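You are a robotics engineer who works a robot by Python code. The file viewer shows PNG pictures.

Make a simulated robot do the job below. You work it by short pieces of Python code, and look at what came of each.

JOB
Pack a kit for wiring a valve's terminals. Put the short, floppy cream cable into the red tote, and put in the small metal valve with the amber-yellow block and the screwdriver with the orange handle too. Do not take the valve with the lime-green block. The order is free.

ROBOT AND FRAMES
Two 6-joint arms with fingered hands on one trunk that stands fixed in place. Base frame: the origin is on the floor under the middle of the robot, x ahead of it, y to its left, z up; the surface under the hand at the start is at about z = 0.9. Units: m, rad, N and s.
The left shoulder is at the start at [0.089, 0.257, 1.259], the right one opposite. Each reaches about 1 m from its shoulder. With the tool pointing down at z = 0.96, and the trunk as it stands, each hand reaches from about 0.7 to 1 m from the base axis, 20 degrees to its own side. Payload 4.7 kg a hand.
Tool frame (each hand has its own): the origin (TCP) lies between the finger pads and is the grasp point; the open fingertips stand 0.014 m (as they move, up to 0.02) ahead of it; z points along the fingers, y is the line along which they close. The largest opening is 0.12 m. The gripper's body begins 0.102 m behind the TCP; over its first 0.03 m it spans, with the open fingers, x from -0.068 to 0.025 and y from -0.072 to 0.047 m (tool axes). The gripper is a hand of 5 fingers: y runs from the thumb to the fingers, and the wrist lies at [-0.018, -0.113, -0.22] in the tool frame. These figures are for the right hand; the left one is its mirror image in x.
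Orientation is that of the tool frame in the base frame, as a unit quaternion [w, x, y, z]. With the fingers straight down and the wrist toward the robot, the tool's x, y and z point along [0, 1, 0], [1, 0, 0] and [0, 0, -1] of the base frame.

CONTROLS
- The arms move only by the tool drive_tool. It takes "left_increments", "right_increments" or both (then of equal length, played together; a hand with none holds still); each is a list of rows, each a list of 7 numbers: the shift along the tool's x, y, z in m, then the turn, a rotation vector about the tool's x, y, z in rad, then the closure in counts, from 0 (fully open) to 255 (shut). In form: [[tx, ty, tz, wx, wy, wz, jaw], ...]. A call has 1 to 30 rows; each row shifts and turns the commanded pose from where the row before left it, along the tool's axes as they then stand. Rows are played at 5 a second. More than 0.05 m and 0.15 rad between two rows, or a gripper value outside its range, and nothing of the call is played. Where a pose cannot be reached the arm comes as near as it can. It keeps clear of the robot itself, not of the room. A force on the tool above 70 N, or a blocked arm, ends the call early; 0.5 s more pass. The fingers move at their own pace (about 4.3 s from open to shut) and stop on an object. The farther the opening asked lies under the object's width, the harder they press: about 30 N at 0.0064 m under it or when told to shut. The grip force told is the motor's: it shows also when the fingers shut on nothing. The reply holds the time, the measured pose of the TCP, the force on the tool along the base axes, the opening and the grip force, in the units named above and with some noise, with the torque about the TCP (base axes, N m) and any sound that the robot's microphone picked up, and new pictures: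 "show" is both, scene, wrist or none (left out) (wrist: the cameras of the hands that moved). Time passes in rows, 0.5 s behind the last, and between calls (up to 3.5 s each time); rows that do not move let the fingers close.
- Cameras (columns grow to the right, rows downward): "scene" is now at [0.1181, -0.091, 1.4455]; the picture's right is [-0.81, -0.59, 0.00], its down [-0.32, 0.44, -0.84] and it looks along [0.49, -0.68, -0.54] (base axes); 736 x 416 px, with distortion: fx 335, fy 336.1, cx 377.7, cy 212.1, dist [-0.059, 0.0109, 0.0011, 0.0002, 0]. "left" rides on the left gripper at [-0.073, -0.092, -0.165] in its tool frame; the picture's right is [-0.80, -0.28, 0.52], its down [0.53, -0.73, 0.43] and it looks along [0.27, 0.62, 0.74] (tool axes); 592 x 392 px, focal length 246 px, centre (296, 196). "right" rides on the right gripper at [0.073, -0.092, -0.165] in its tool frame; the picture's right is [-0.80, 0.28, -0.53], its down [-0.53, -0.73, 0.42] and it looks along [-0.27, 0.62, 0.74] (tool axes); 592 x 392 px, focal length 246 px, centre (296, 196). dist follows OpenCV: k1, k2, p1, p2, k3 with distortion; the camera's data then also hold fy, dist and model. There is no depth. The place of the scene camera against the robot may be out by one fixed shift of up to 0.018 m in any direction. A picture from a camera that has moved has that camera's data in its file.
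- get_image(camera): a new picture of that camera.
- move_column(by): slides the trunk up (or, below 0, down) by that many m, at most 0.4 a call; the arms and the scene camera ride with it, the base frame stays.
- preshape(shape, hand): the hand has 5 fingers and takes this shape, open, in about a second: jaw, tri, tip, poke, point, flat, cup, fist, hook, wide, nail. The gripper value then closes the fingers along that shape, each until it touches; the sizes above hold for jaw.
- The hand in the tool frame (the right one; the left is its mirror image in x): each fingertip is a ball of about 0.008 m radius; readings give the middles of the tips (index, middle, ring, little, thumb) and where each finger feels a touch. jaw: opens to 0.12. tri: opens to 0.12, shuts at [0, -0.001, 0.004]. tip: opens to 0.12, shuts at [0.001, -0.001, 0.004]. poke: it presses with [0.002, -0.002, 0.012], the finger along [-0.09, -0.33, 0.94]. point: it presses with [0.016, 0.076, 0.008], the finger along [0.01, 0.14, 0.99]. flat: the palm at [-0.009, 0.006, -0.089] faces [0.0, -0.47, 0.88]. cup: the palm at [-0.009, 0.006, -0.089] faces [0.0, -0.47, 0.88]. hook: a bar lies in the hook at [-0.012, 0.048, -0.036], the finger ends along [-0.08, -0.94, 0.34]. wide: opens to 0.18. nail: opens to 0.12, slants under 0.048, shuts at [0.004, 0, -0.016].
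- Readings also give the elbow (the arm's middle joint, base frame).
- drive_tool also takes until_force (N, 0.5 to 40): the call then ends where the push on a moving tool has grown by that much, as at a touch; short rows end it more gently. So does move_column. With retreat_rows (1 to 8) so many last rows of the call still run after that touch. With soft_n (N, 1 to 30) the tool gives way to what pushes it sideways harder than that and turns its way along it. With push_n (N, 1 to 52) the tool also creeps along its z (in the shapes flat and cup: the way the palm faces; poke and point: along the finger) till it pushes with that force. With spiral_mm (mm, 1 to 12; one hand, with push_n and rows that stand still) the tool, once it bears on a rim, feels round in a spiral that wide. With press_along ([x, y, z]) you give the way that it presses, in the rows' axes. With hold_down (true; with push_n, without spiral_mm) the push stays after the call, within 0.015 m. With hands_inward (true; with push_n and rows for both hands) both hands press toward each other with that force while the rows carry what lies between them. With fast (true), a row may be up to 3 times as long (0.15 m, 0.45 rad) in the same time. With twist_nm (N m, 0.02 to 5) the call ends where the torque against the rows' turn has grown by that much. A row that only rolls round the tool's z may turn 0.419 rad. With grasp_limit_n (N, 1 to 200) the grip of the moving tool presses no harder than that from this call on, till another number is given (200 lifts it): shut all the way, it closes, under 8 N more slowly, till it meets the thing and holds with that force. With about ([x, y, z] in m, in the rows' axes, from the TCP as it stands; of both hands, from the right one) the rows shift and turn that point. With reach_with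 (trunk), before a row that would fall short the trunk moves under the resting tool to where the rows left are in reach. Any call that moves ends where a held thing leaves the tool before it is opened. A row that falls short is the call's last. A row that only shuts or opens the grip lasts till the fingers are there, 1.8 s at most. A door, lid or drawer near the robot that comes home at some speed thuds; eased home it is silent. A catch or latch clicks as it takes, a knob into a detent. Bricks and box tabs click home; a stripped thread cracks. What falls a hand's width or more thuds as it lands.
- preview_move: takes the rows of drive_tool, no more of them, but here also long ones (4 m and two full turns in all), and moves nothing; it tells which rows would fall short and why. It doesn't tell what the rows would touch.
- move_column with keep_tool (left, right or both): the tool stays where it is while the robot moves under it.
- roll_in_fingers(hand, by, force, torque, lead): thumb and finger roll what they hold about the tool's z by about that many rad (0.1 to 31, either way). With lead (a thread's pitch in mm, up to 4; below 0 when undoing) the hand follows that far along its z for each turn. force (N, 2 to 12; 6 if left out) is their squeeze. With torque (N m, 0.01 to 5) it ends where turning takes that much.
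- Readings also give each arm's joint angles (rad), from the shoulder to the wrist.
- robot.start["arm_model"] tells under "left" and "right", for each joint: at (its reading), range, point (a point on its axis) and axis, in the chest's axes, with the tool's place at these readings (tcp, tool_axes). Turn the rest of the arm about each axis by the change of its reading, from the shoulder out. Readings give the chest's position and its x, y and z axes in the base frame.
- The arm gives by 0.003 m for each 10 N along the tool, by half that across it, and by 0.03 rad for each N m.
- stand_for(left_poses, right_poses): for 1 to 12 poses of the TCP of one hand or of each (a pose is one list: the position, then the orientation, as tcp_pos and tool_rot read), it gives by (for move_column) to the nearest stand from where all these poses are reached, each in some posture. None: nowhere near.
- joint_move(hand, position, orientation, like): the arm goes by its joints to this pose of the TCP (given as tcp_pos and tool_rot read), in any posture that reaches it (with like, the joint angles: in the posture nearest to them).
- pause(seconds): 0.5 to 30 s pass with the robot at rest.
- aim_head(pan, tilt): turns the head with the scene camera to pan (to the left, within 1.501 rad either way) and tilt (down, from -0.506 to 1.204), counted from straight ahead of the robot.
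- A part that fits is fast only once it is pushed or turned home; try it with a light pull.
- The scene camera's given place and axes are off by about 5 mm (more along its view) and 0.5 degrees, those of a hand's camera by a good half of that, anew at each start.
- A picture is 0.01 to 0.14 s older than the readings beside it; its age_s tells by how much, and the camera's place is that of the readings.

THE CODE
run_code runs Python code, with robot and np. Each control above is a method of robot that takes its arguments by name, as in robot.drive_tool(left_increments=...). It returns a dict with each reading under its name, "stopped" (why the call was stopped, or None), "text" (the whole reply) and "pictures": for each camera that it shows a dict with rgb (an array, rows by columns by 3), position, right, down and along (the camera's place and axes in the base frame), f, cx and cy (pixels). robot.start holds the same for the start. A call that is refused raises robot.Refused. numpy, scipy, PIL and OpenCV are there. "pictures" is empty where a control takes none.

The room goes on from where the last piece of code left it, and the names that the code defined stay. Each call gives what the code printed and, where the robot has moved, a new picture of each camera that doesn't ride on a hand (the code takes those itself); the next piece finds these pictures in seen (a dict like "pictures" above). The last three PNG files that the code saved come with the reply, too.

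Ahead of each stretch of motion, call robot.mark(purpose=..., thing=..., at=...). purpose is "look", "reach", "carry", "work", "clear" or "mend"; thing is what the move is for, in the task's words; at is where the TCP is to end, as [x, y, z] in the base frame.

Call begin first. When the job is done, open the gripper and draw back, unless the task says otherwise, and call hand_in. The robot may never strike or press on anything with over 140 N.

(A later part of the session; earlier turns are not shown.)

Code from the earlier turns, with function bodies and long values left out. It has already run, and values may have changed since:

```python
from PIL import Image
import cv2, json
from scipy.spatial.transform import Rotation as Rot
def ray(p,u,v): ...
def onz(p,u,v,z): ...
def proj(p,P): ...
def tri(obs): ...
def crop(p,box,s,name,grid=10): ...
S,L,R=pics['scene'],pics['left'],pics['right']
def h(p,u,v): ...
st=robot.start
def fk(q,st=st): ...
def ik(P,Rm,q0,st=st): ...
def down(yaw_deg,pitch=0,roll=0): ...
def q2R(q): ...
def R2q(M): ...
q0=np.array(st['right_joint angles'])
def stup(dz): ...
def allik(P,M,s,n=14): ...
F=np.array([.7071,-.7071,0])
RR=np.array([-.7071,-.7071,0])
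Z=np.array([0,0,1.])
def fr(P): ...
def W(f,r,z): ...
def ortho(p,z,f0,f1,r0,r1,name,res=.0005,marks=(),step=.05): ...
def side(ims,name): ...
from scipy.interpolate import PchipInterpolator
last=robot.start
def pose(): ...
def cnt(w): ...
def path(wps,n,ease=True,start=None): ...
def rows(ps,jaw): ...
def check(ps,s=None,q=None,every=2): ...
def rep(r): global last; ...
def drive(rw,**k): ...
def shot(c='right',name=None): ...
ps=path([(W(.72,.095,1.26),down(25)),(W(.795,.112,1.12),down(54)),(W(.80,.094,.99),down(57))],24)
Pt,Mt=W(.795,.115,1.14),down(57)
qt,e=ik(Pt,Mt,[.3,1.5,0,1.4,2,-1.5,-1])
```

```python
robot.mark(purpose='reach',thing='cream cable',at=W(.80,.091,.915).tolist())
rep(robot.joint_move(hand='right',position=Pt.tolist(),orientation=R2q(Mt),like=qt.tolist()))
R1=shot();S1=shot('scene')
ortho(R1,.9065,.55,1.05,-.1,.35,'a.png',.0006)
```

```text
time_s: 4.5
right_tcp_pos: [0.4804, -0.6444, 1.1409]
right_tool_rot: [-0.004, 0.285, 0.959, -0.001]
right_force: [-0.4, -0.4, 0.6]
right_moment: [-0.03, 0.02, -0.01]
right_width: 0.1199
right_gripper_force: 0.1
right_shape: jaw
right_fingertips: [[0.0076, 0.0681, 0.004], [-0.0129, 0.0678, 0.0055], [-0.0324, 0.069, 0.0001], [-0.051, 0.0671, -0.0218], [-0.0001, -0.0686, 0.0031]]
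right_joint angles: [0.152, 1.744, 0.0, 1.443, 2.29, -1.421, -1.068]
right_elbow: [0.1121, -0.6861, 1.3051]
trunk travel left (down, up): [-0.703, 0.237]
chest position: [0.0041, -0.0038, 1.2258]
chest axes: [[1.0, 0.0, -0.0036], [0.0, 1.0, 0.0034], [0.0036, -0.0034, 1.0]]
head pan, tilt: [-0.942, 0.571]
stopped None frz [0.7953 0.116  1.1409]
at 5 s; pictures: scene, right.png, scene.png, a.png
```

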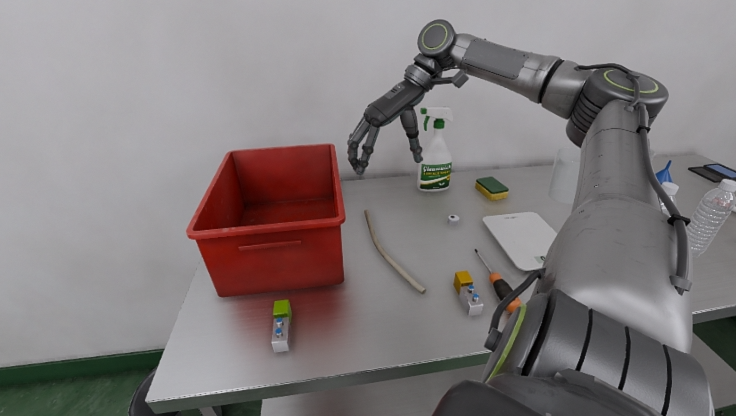

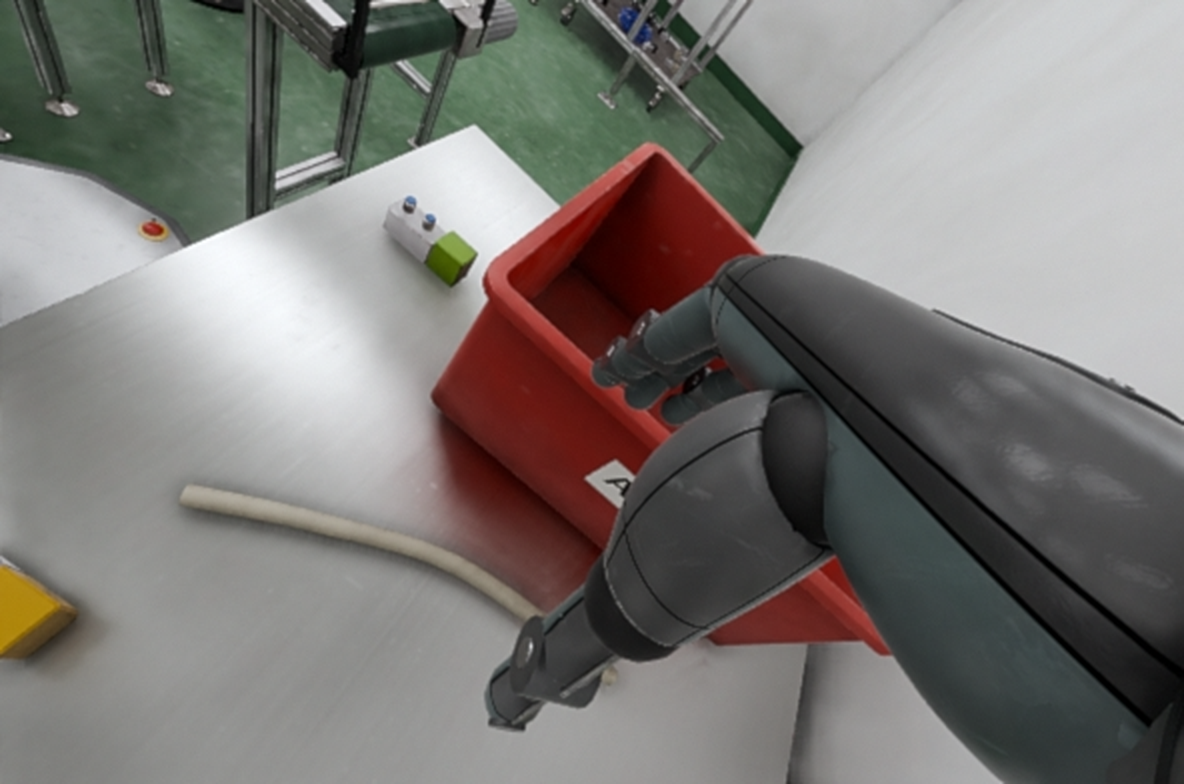

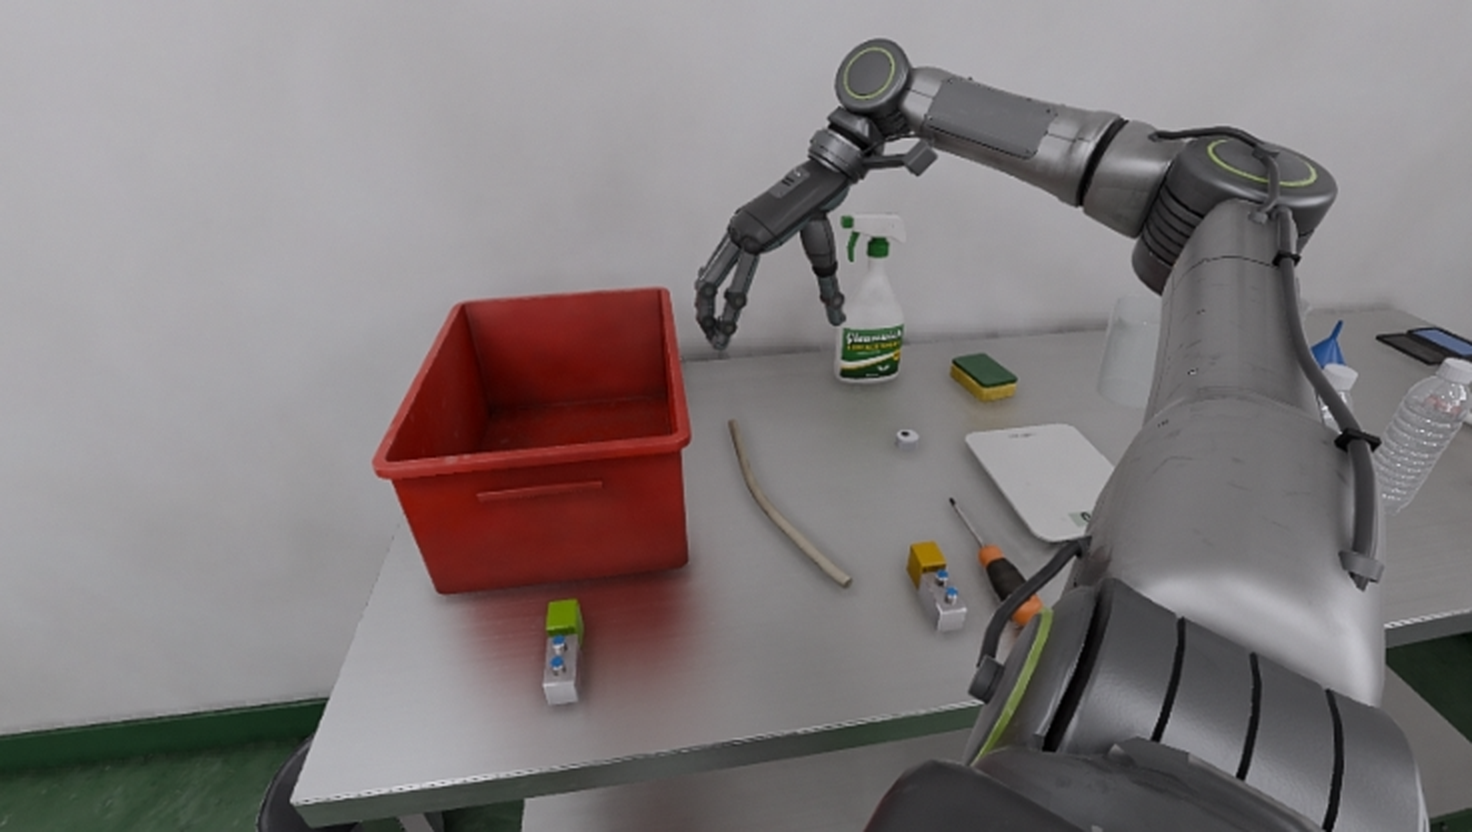

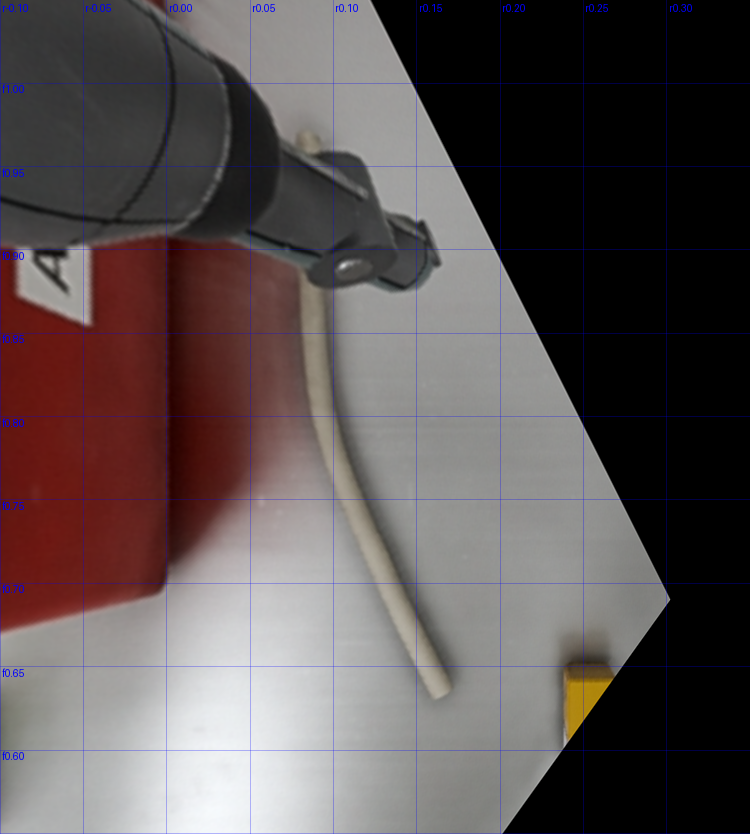

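```python
side([ortho(p,1.083,.64,1.1,-.33,.06,None,.0008) for p in (S,R,R1)],'a.png')
ortho(S1,.915,.5,.85,.18,.5,'b.png',.0004)
for n,o in dict(corner=[h(R,163,314),h(R1,475,125)],cable_near=[h(R,430,718),h(R1,184,496)],gblue1=[h(R,306,463),h(R1,430,218)],gblue2=[h(R,280,468),h(R1,410,201)]).items(): 
    X,e=tri(o);print(n,fr(X),e)
```

```text
corner [ 0.4797 -0.3467  0.9009] [0.0005, 0.0005]
cable_near [0.6357 0.1652 0.9054] [0.0013, 0.0013]
gblue1 [ 0.5752 -0.1282  0.9435] [0.0004, 0.0004]
gblue2 [ 0.5511 -0.1286  0.942 ] [0.0001, 0.0001]
at 5 s; pictures: a.png, b.png
```

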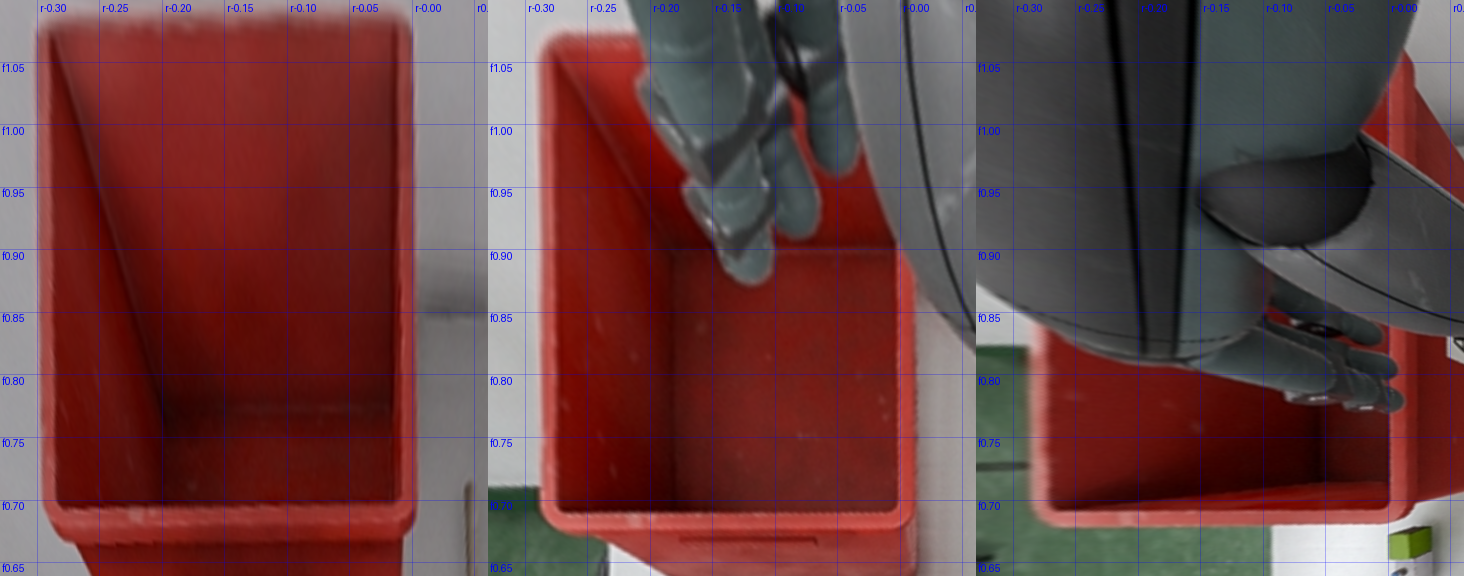

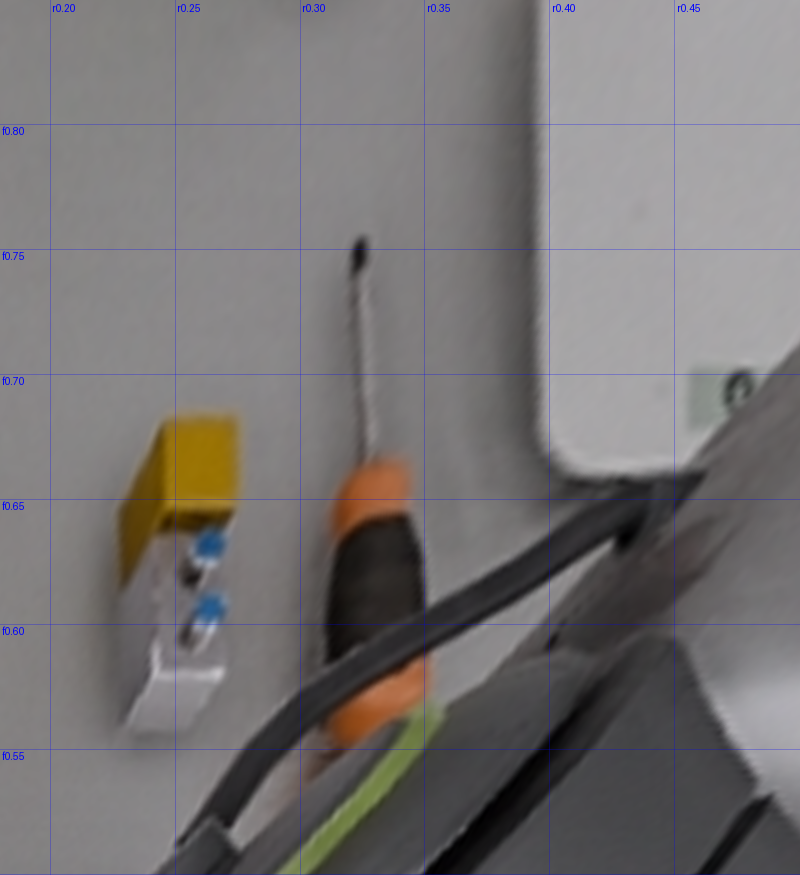

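```python
ps=path([(W(.799,.124,1.09),down(57)),(W(.80,.106,1.0),down(57)),(W(.80,.095,.94),down(57))],15)
rw=rows(ps,cnt(.038))
pv=robot.preview_move(right_increments=rw)['text'];print(pv)
if 'short' not in pv.split('\n')[0] or 'no row' in pv:
    drive(rw);R2=shot();S2=shot('scene')
    p,M=pose();ortho(R2,.907,.7,.9,0,.2,'a.png',.0003,marks=[p]+list(p+np.array(last['right_fingertips'])@M.T),step=.02)
```

```text
every row is in reach
right fingertips at the last pose, as now bent (base frame): [[0.532, -0.571, 0.935], [0.548, -0.582, 0.935], [0.566, -0.592, 0.94], [0.58, -0.603, 0.962], [0.463, -0.69, 0.936]]
time_s: 9.0
right_tcp_pos: [0.5, -0.6333, 0.9394]
right_tool_rot: [0.003, 0.285, 0.958, 0.002]
right_force: [-0.5, 0.1, -0.3]
right_moment: [-0.03, 0.02, 0.02]
right_width: 0.0373
right_gripper_force: 0.0
right_shape: jaw
right_fingertips: [[0.0067, 0.0269, 0.0039], [-0.0122, 0.0269, 0.0047], [-0.0326, 0.0288, 0.0003], [-0.0504, 0.0302, -0.0141], [0.0006, -0.0281, 0.0044]]
right_joint angles: [0.098, 1.372, 0.0, 1.484, 1.93, -1.323, -1.101]
right_elbow: [0.1227, -0.6848, 1.1449]
right joints allow a turn about the tool's z of: [2.269, -0.698]
trunk travel left (down, up): [-0.703, 0.237]
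chest position: [0.0044, -0.004, 1.2258]
chest axes: [[1.0, 0.0, -0.0039], [0.0, 1.0, 0.0035], [0.0039, -0.0035, 1.0]]
head pan, tilt: [-0.942, 0.571]
stopped None frz [0.8014 0.0943 0.9394]
at 9 s; pictures: scene, right.png, scene.png, a.png
```

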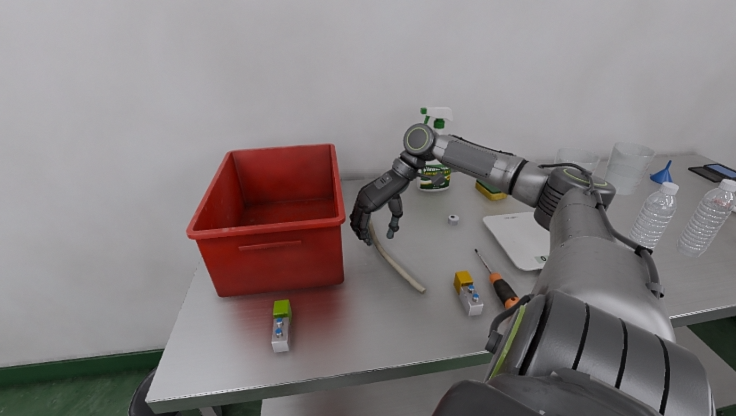

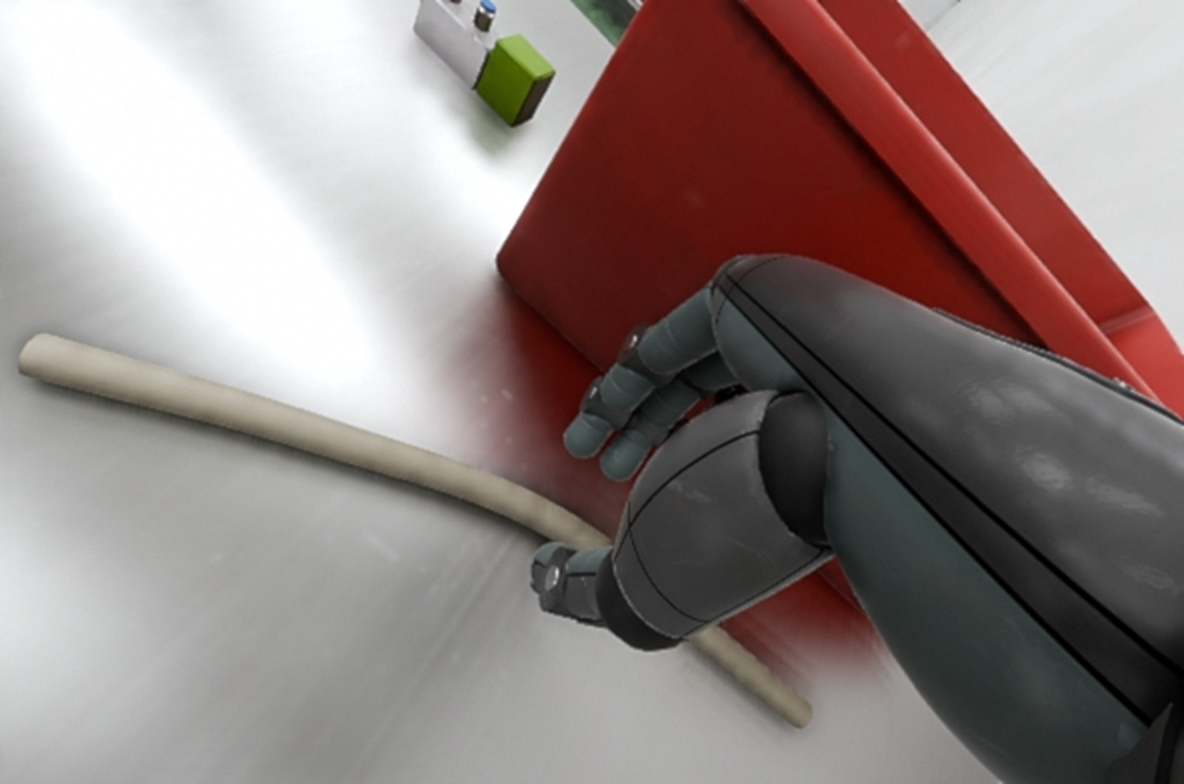

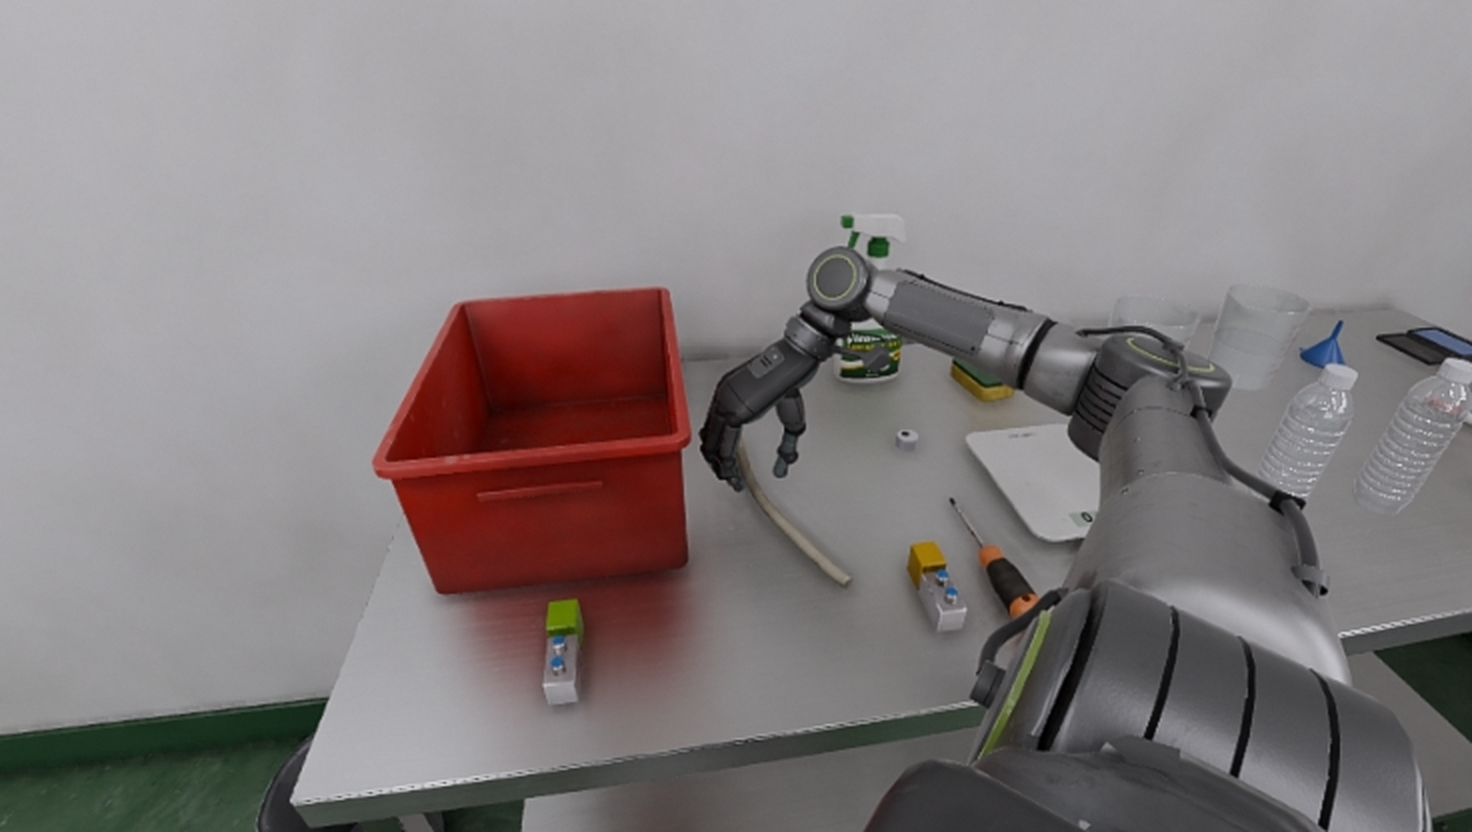

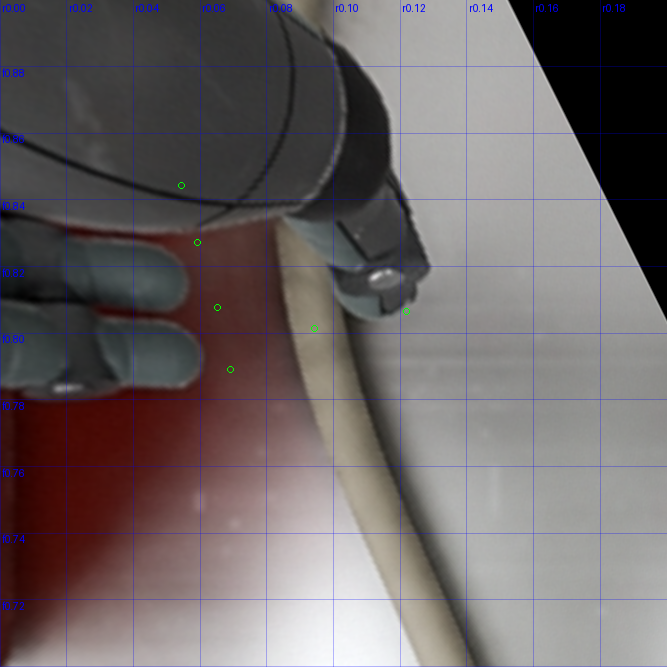

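```python
j=cnt(.030)
r=drive([[0,0,.005,0,0,0,j]]*4+[[0,0,.002,0,0,0,j]]*5,until_force=2.5)
```

```text
time_s: 11.3
right_tcp_pos: [0.5006, -0.6319, 0.9156]
right_tool_rot: [0.002, 0.285, 0.958, 0.002]
right_force: [0.1, 0.4, 2.1]
right_moment: [-0.01, 0.02, 0.03]
right_width: 0.0308
right_gripper_force: 0.2
right_shape: jaw
right_fingertips: [[0.0071, 0.0236, 0.0055], [-0.0135, 0.0224, 0.0039], [-0.0325, 0.0234, -0.0006], [-0.0514, 0.026, -0.0139], [-0.0002, -0.0254, 0.0033]]
right_touch: [[0.0132, 0.024, 0.0148], -, -, -, [0.0045, -0.0285, 0.0139]]
right_joint angles: [0.099, 1.319, 0.0, 1.468, 1.883, -1.325, -1.119]
right_elbow: [0.1274, -0.6775, 1.1255]
right joints allow a turn about the tool's z of: [2.269, -0.698]
trunk travel left (down, up): [-0.704, 0.236]
chest position: [0.0042, -0.0038, 1.2258]
chest axes: [[1.0, 0.0, -0.0036], [0.0, 1.0, 0.0033], [0.0036, -0.0033, 1.0]]
head pan, tilt: [-0.942, 0.571]
stopped in row 9 (right hand): the force on the tool changed by as much as was asked; the commanded pose now lies on the row's line, as far along as the tool got
stopped stopped in row 9 (right hand): the force on the tool changed by as much as was asked; the commanded pose now lies on the row's line, as far along as the tool got frz [0.8008 0.0928 0.9156]
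at 11 s; pictures: scene
```

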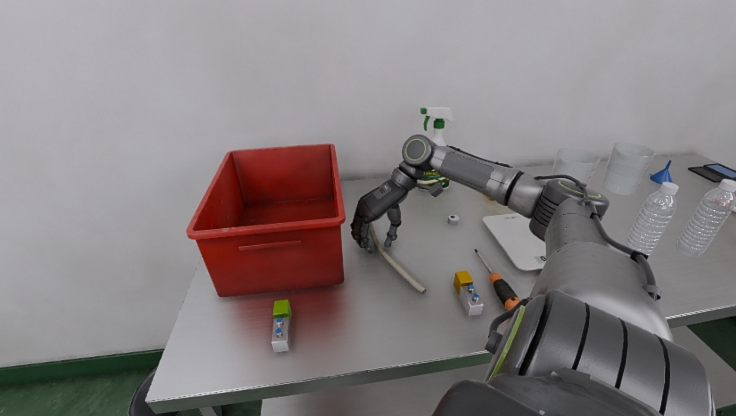

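```python
r=drive([[0,0,0,0,0,0,255]]*2,grasp_limit_n=14)
R3=shot()
```

```text
time_s: 13.4
right_tcp_pos: [0.5012, -0.6326, 0.9185]
right_tool_rot: [0.002, 0.286, 0.958, 0.001]
right_force: [1.1, 1.4, 8.0]
right_mean force: [0.59, 1.28, 4.51]
right_moment: [0.05, 0.05, -0.05]
right_width: 0.0008
right_gripper_force: 14.1
right_shape: jaw
right_fingertips: [[0.0081, 0.0092, 0.0056], [-0.0134, 0.0088, 0.0047], [-0.0333, 0.0033, 0.0009], [-0.0511, 0.0047, -0.0149], [0.0, -0.0179, 0.0046]]
right_joint angles: [0.101, 1.321, 0.0, 1.466, 1.887, -1.328, -1.117]
right_elbow: [0.127, -0.6808, 1.126]
right joints allow a turn about the tool's z of: [2.269, -0.698]
trunk travel left (down, up): [-0.704, 0.236]
chest position: [0.0046, -0.0027, 1.2253]
chest axes: [[1.0, 0.0, -0.0034], [0.0, 1.0, 0.0025], [0.0034, -0.0025, 1.0]]
head pan, tilt: [-0.942, 0.571]
stopped None frz [0.8017 0.0929 0.9185]
at 13 s; pictures: scene, right.png
```

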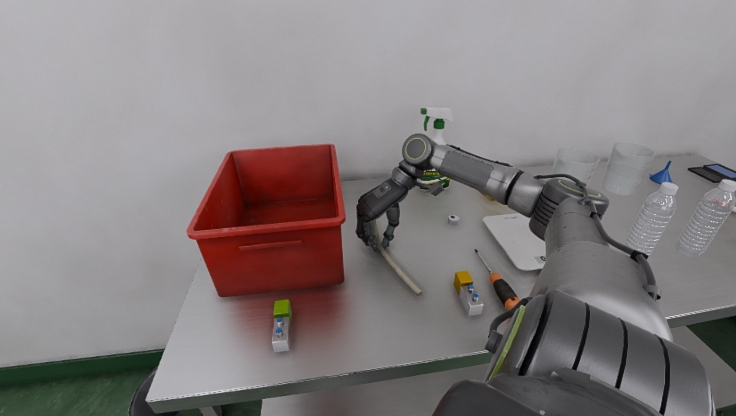

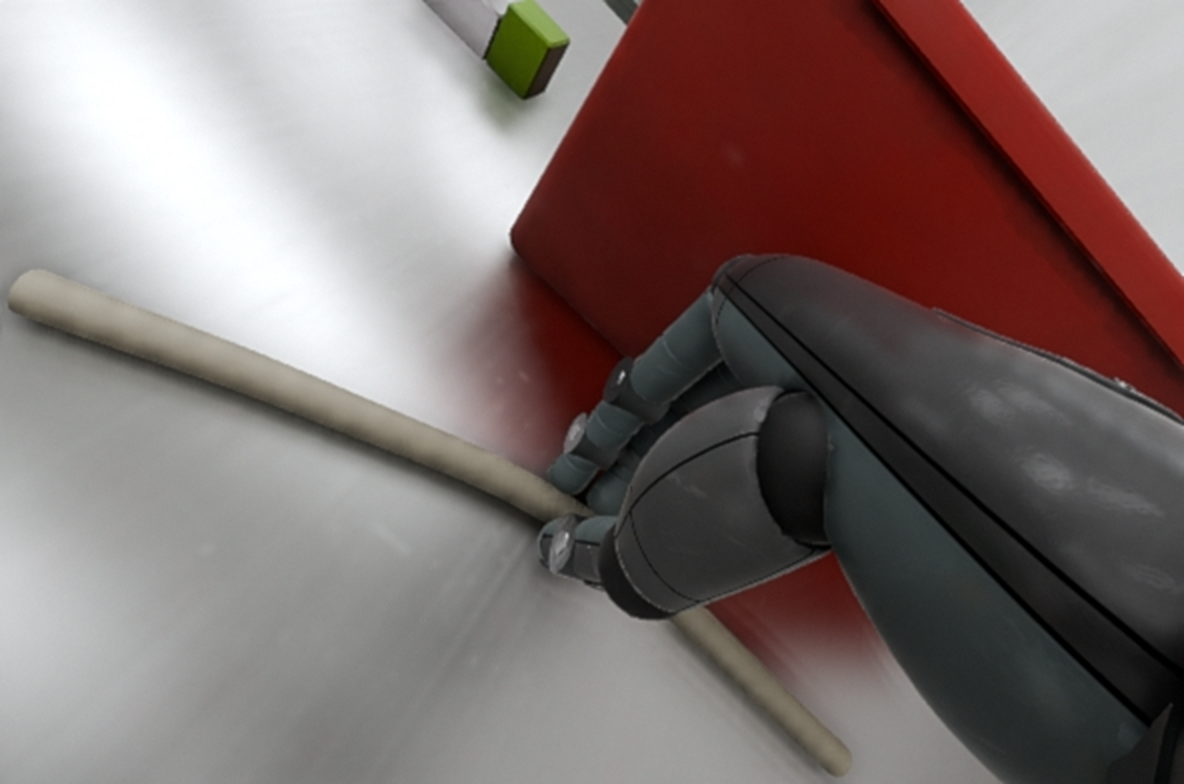

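```python
robot.mark(purpose='carry',thing='cream cable',at=W(.875,-.17,.94).tolist())
r=drive([[0,0,-.004,0,0,0,255]]*2+[[0,0,-.008,0,0,0,255]]*4)
R4=shot();S4=shot('scene');crop(R4,(230,190,350,310),8,'a.png')
```

```text
time_s: 15.2
right_tcp_pos: [0.5004, -0.631, 0.9544]
right_tool_rot: [0.001, 0.286, 0.958, 0.002]
right_force: [-0.3, -0.2, -1.2]
right_moment: [0.05, 0.01, 0.0]
right_width: 0.0002
right_gripper_force: 14.0
right_shape: jaw
right_fingertips: [[0.0083, 0.0071, 0.0068], [-0.012, 0.0077, 0.0073], [-0.0332, 0.0013, 0.0009], [-0.0511, 0.0047, -0.0149], [0.0015, -0.0165, 0.0055]]
right_joint angles: [0.098, 1.398, 0.0, 1.496, 1.955, -1.321, -1.089]
right_elbow: [0.125, -0.6881, 1.1584]
right joints allow a turn about the tool's z of: [2.269, -0.698]
trunk travel left (down, up): [-0.704, 0.236]
chest position: [0.0055, -0.0045, 1.2266]
chest axes: [[1.0, 0.0, -0.0039], [0.0, 1.0, 0.0036], [0.0039, -0.0036, 1.0]]
head pan, tilt: [-0.942, 0.571]
stopped None frz [0.8    0.0923 0.9544]
at 15 s; pictures: scene, right.png, scene.png, a.png
```

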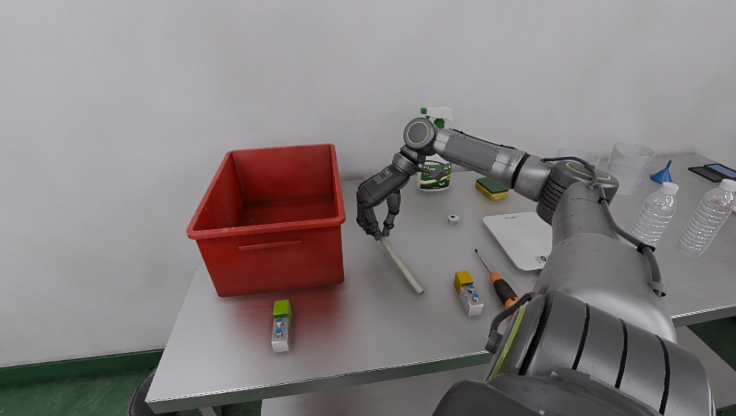

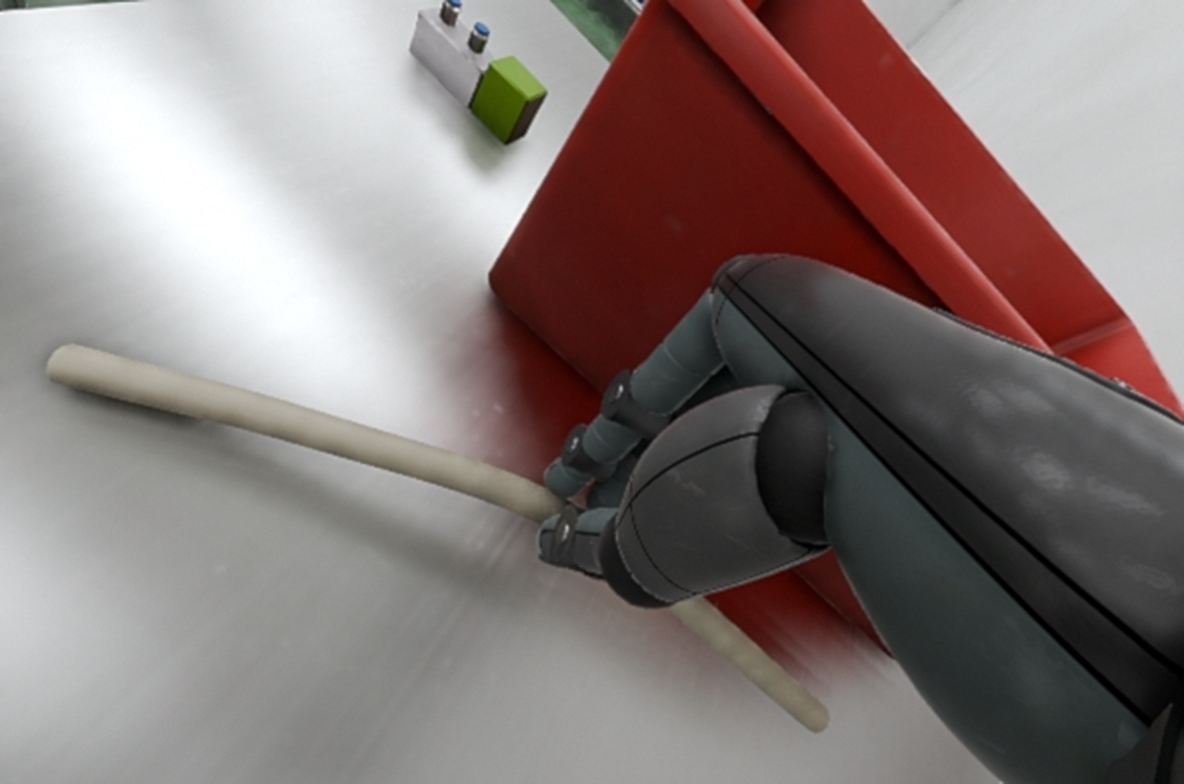

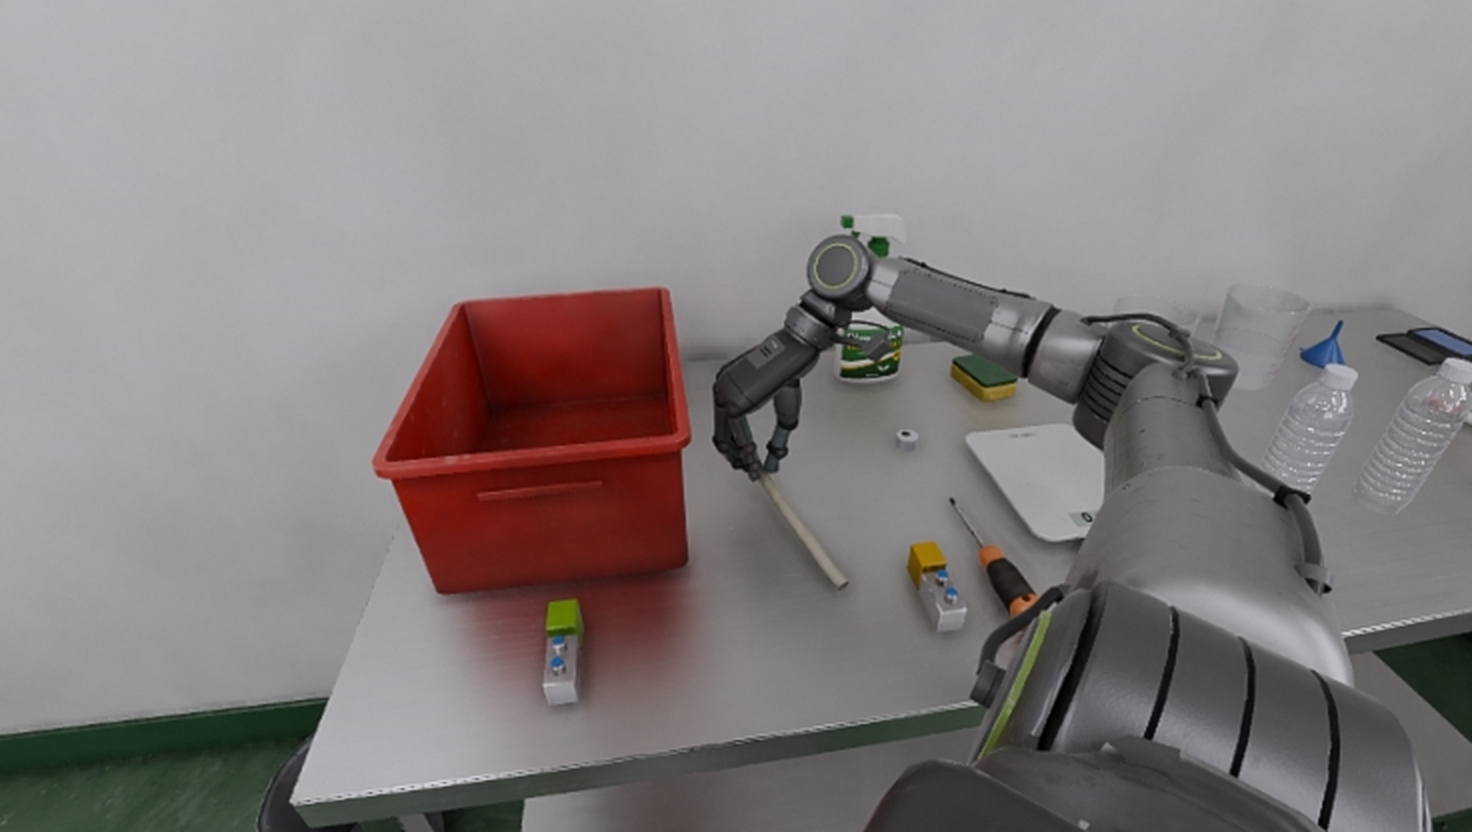

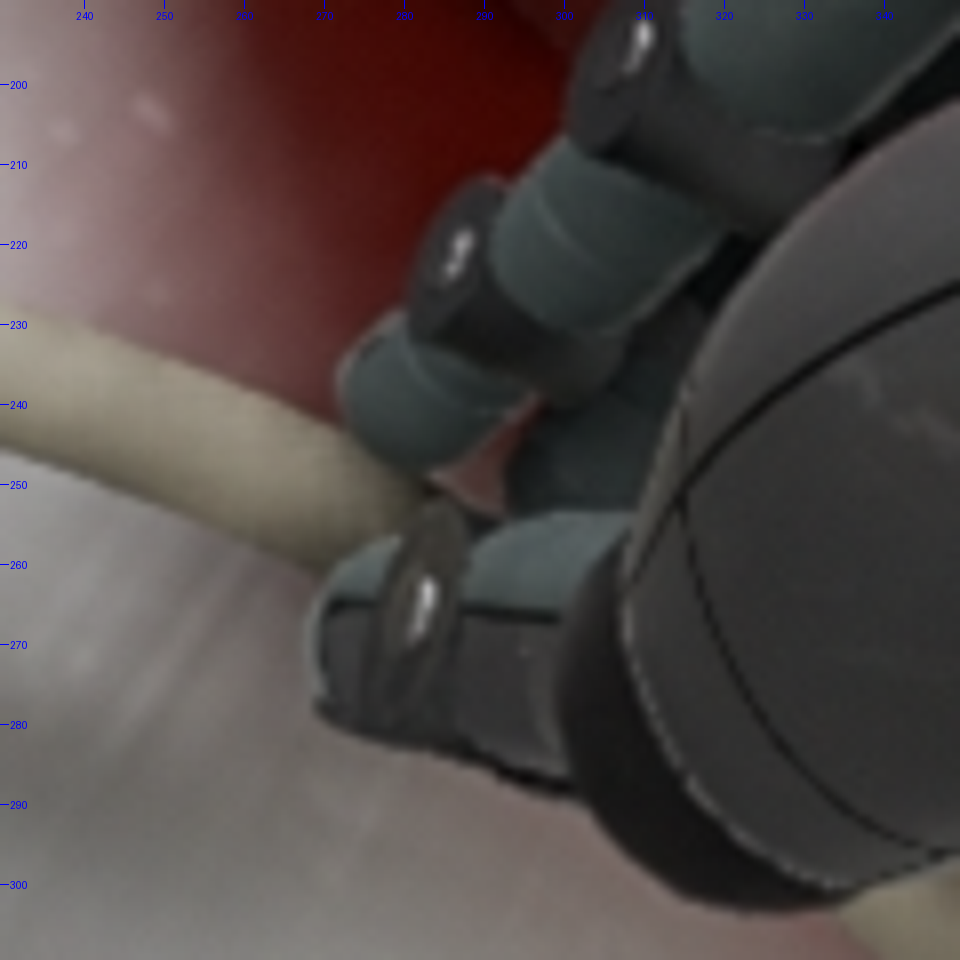

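```python
for i in range(2):
    r=robot.pause(seconds=1.0);print(r['time_s'],r['right_fingertips'],r.get('right_touch'),r.get('right_mean force'),r['stopped'])
last=r
R5=shot();crop(R5,(230,190,350,310),8,'a.png')
```

```text
16.3 [[0.0067, 0.0064, 0.0064], [-0.0129, 0.0085, 0.0069], [-0.0332, 0.0013, 0.0009], [-0.0511, 0.0047, -0.0149], [0.0, -0.0167, 0.0046]] None [0.29, -0.04, -0.65] None
17.3 [[0.0067, 0.0064, 0.0064], [-0.0129, 0.0085, 0.0069], [-0.0332, 0.0013, 0.0009], [-0.0511, 0.0047, -0.0149], [0.0, -0.0167, 0.0046]] None [0.01, -0.18, -0.59] None
at 17 s; pictures: scene, right.png, a.png
```

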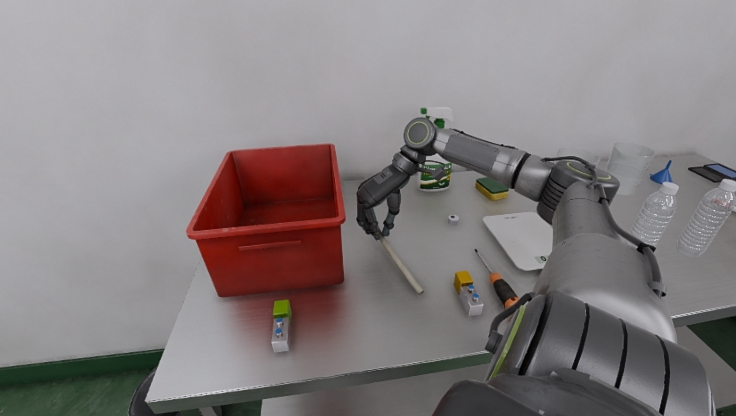

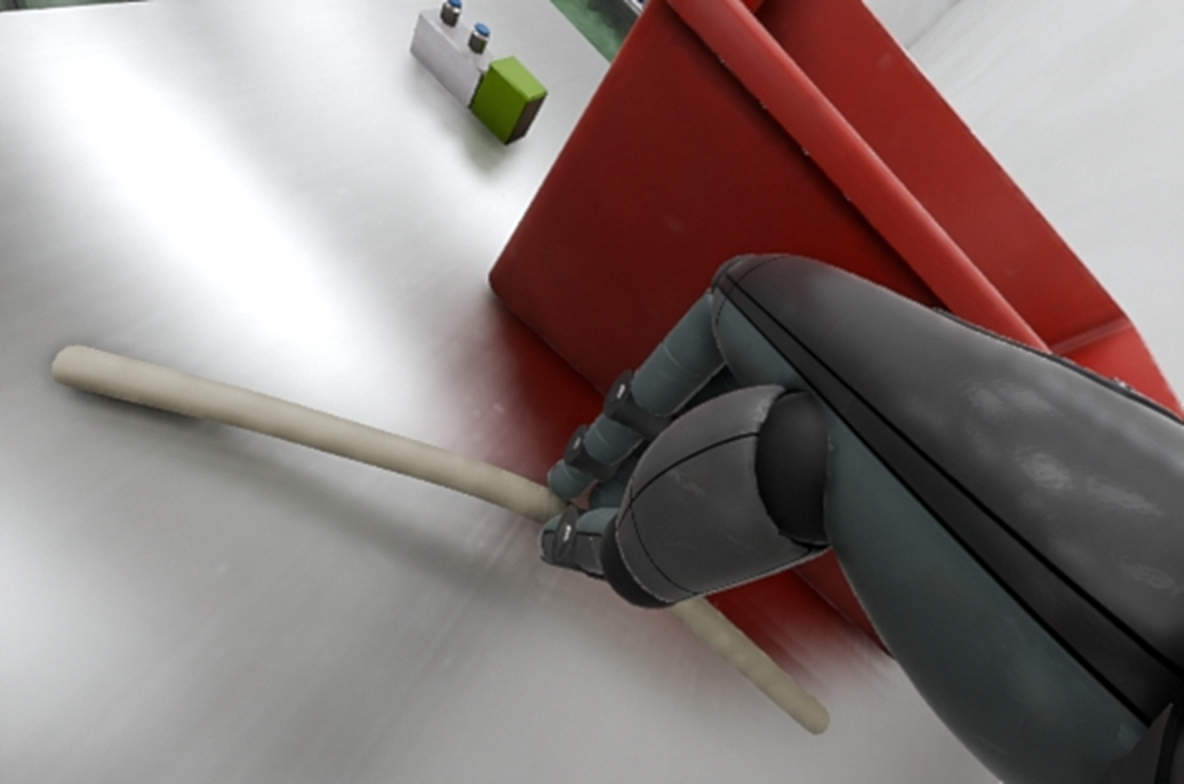

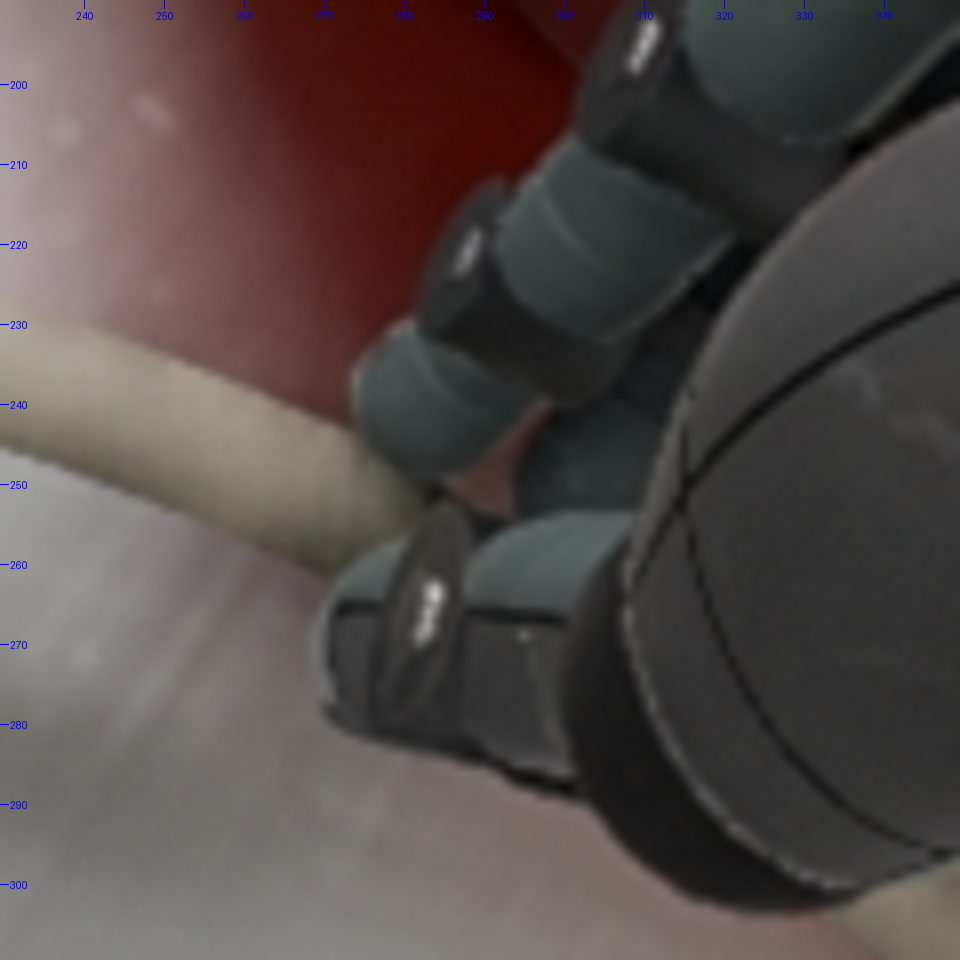

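```python
rep(robot.move_column(by=.225))
R6=shot();S6=shot('scene')
```

```text
time_s: 20.7
right_tcp_pos: [0.5004, -0.6324, 1.1783]
right_tool_rot: [0.002, 0.286, 0.958, 0.002]
right_force: [0.6, 0.7, 0.5]
right_moment: [-0.01, -0.03, 0.02]
right_width: 0.0002
right_gripper_force: 14.3
right_shape: jaw
right_fingertips: [[0.0067, 0.0064, 0.0064], [-0.0129, 0.0085, 0.0069], [-0.0332, 0.0013, 0.0009], [-0.0511, 0.0047, -0.0149], [0.0, -0.0167, 0.0046]]
right_joint angles: [0.093, 1.401, 0.0, 1.501, 1.958, -1.316, -1.087]
right_elbow: [0.1225, -0.6892, 1.3842]
trunk travel left (down, up): [-0.929, 0.011]
chest position: [0.0054, -0.0057, 1.451]
chest axes: [[1.0, 0.0, -0.004], [0.0, 1.0, 0.0037], [0.004, -0.0037, 1.0]]
head pan, tilt: [-0.942, 0.571]
stopped None frz [0.801  0.0933 1.1783]
at 21 s; pictures: scene, right.png, scene.png
```

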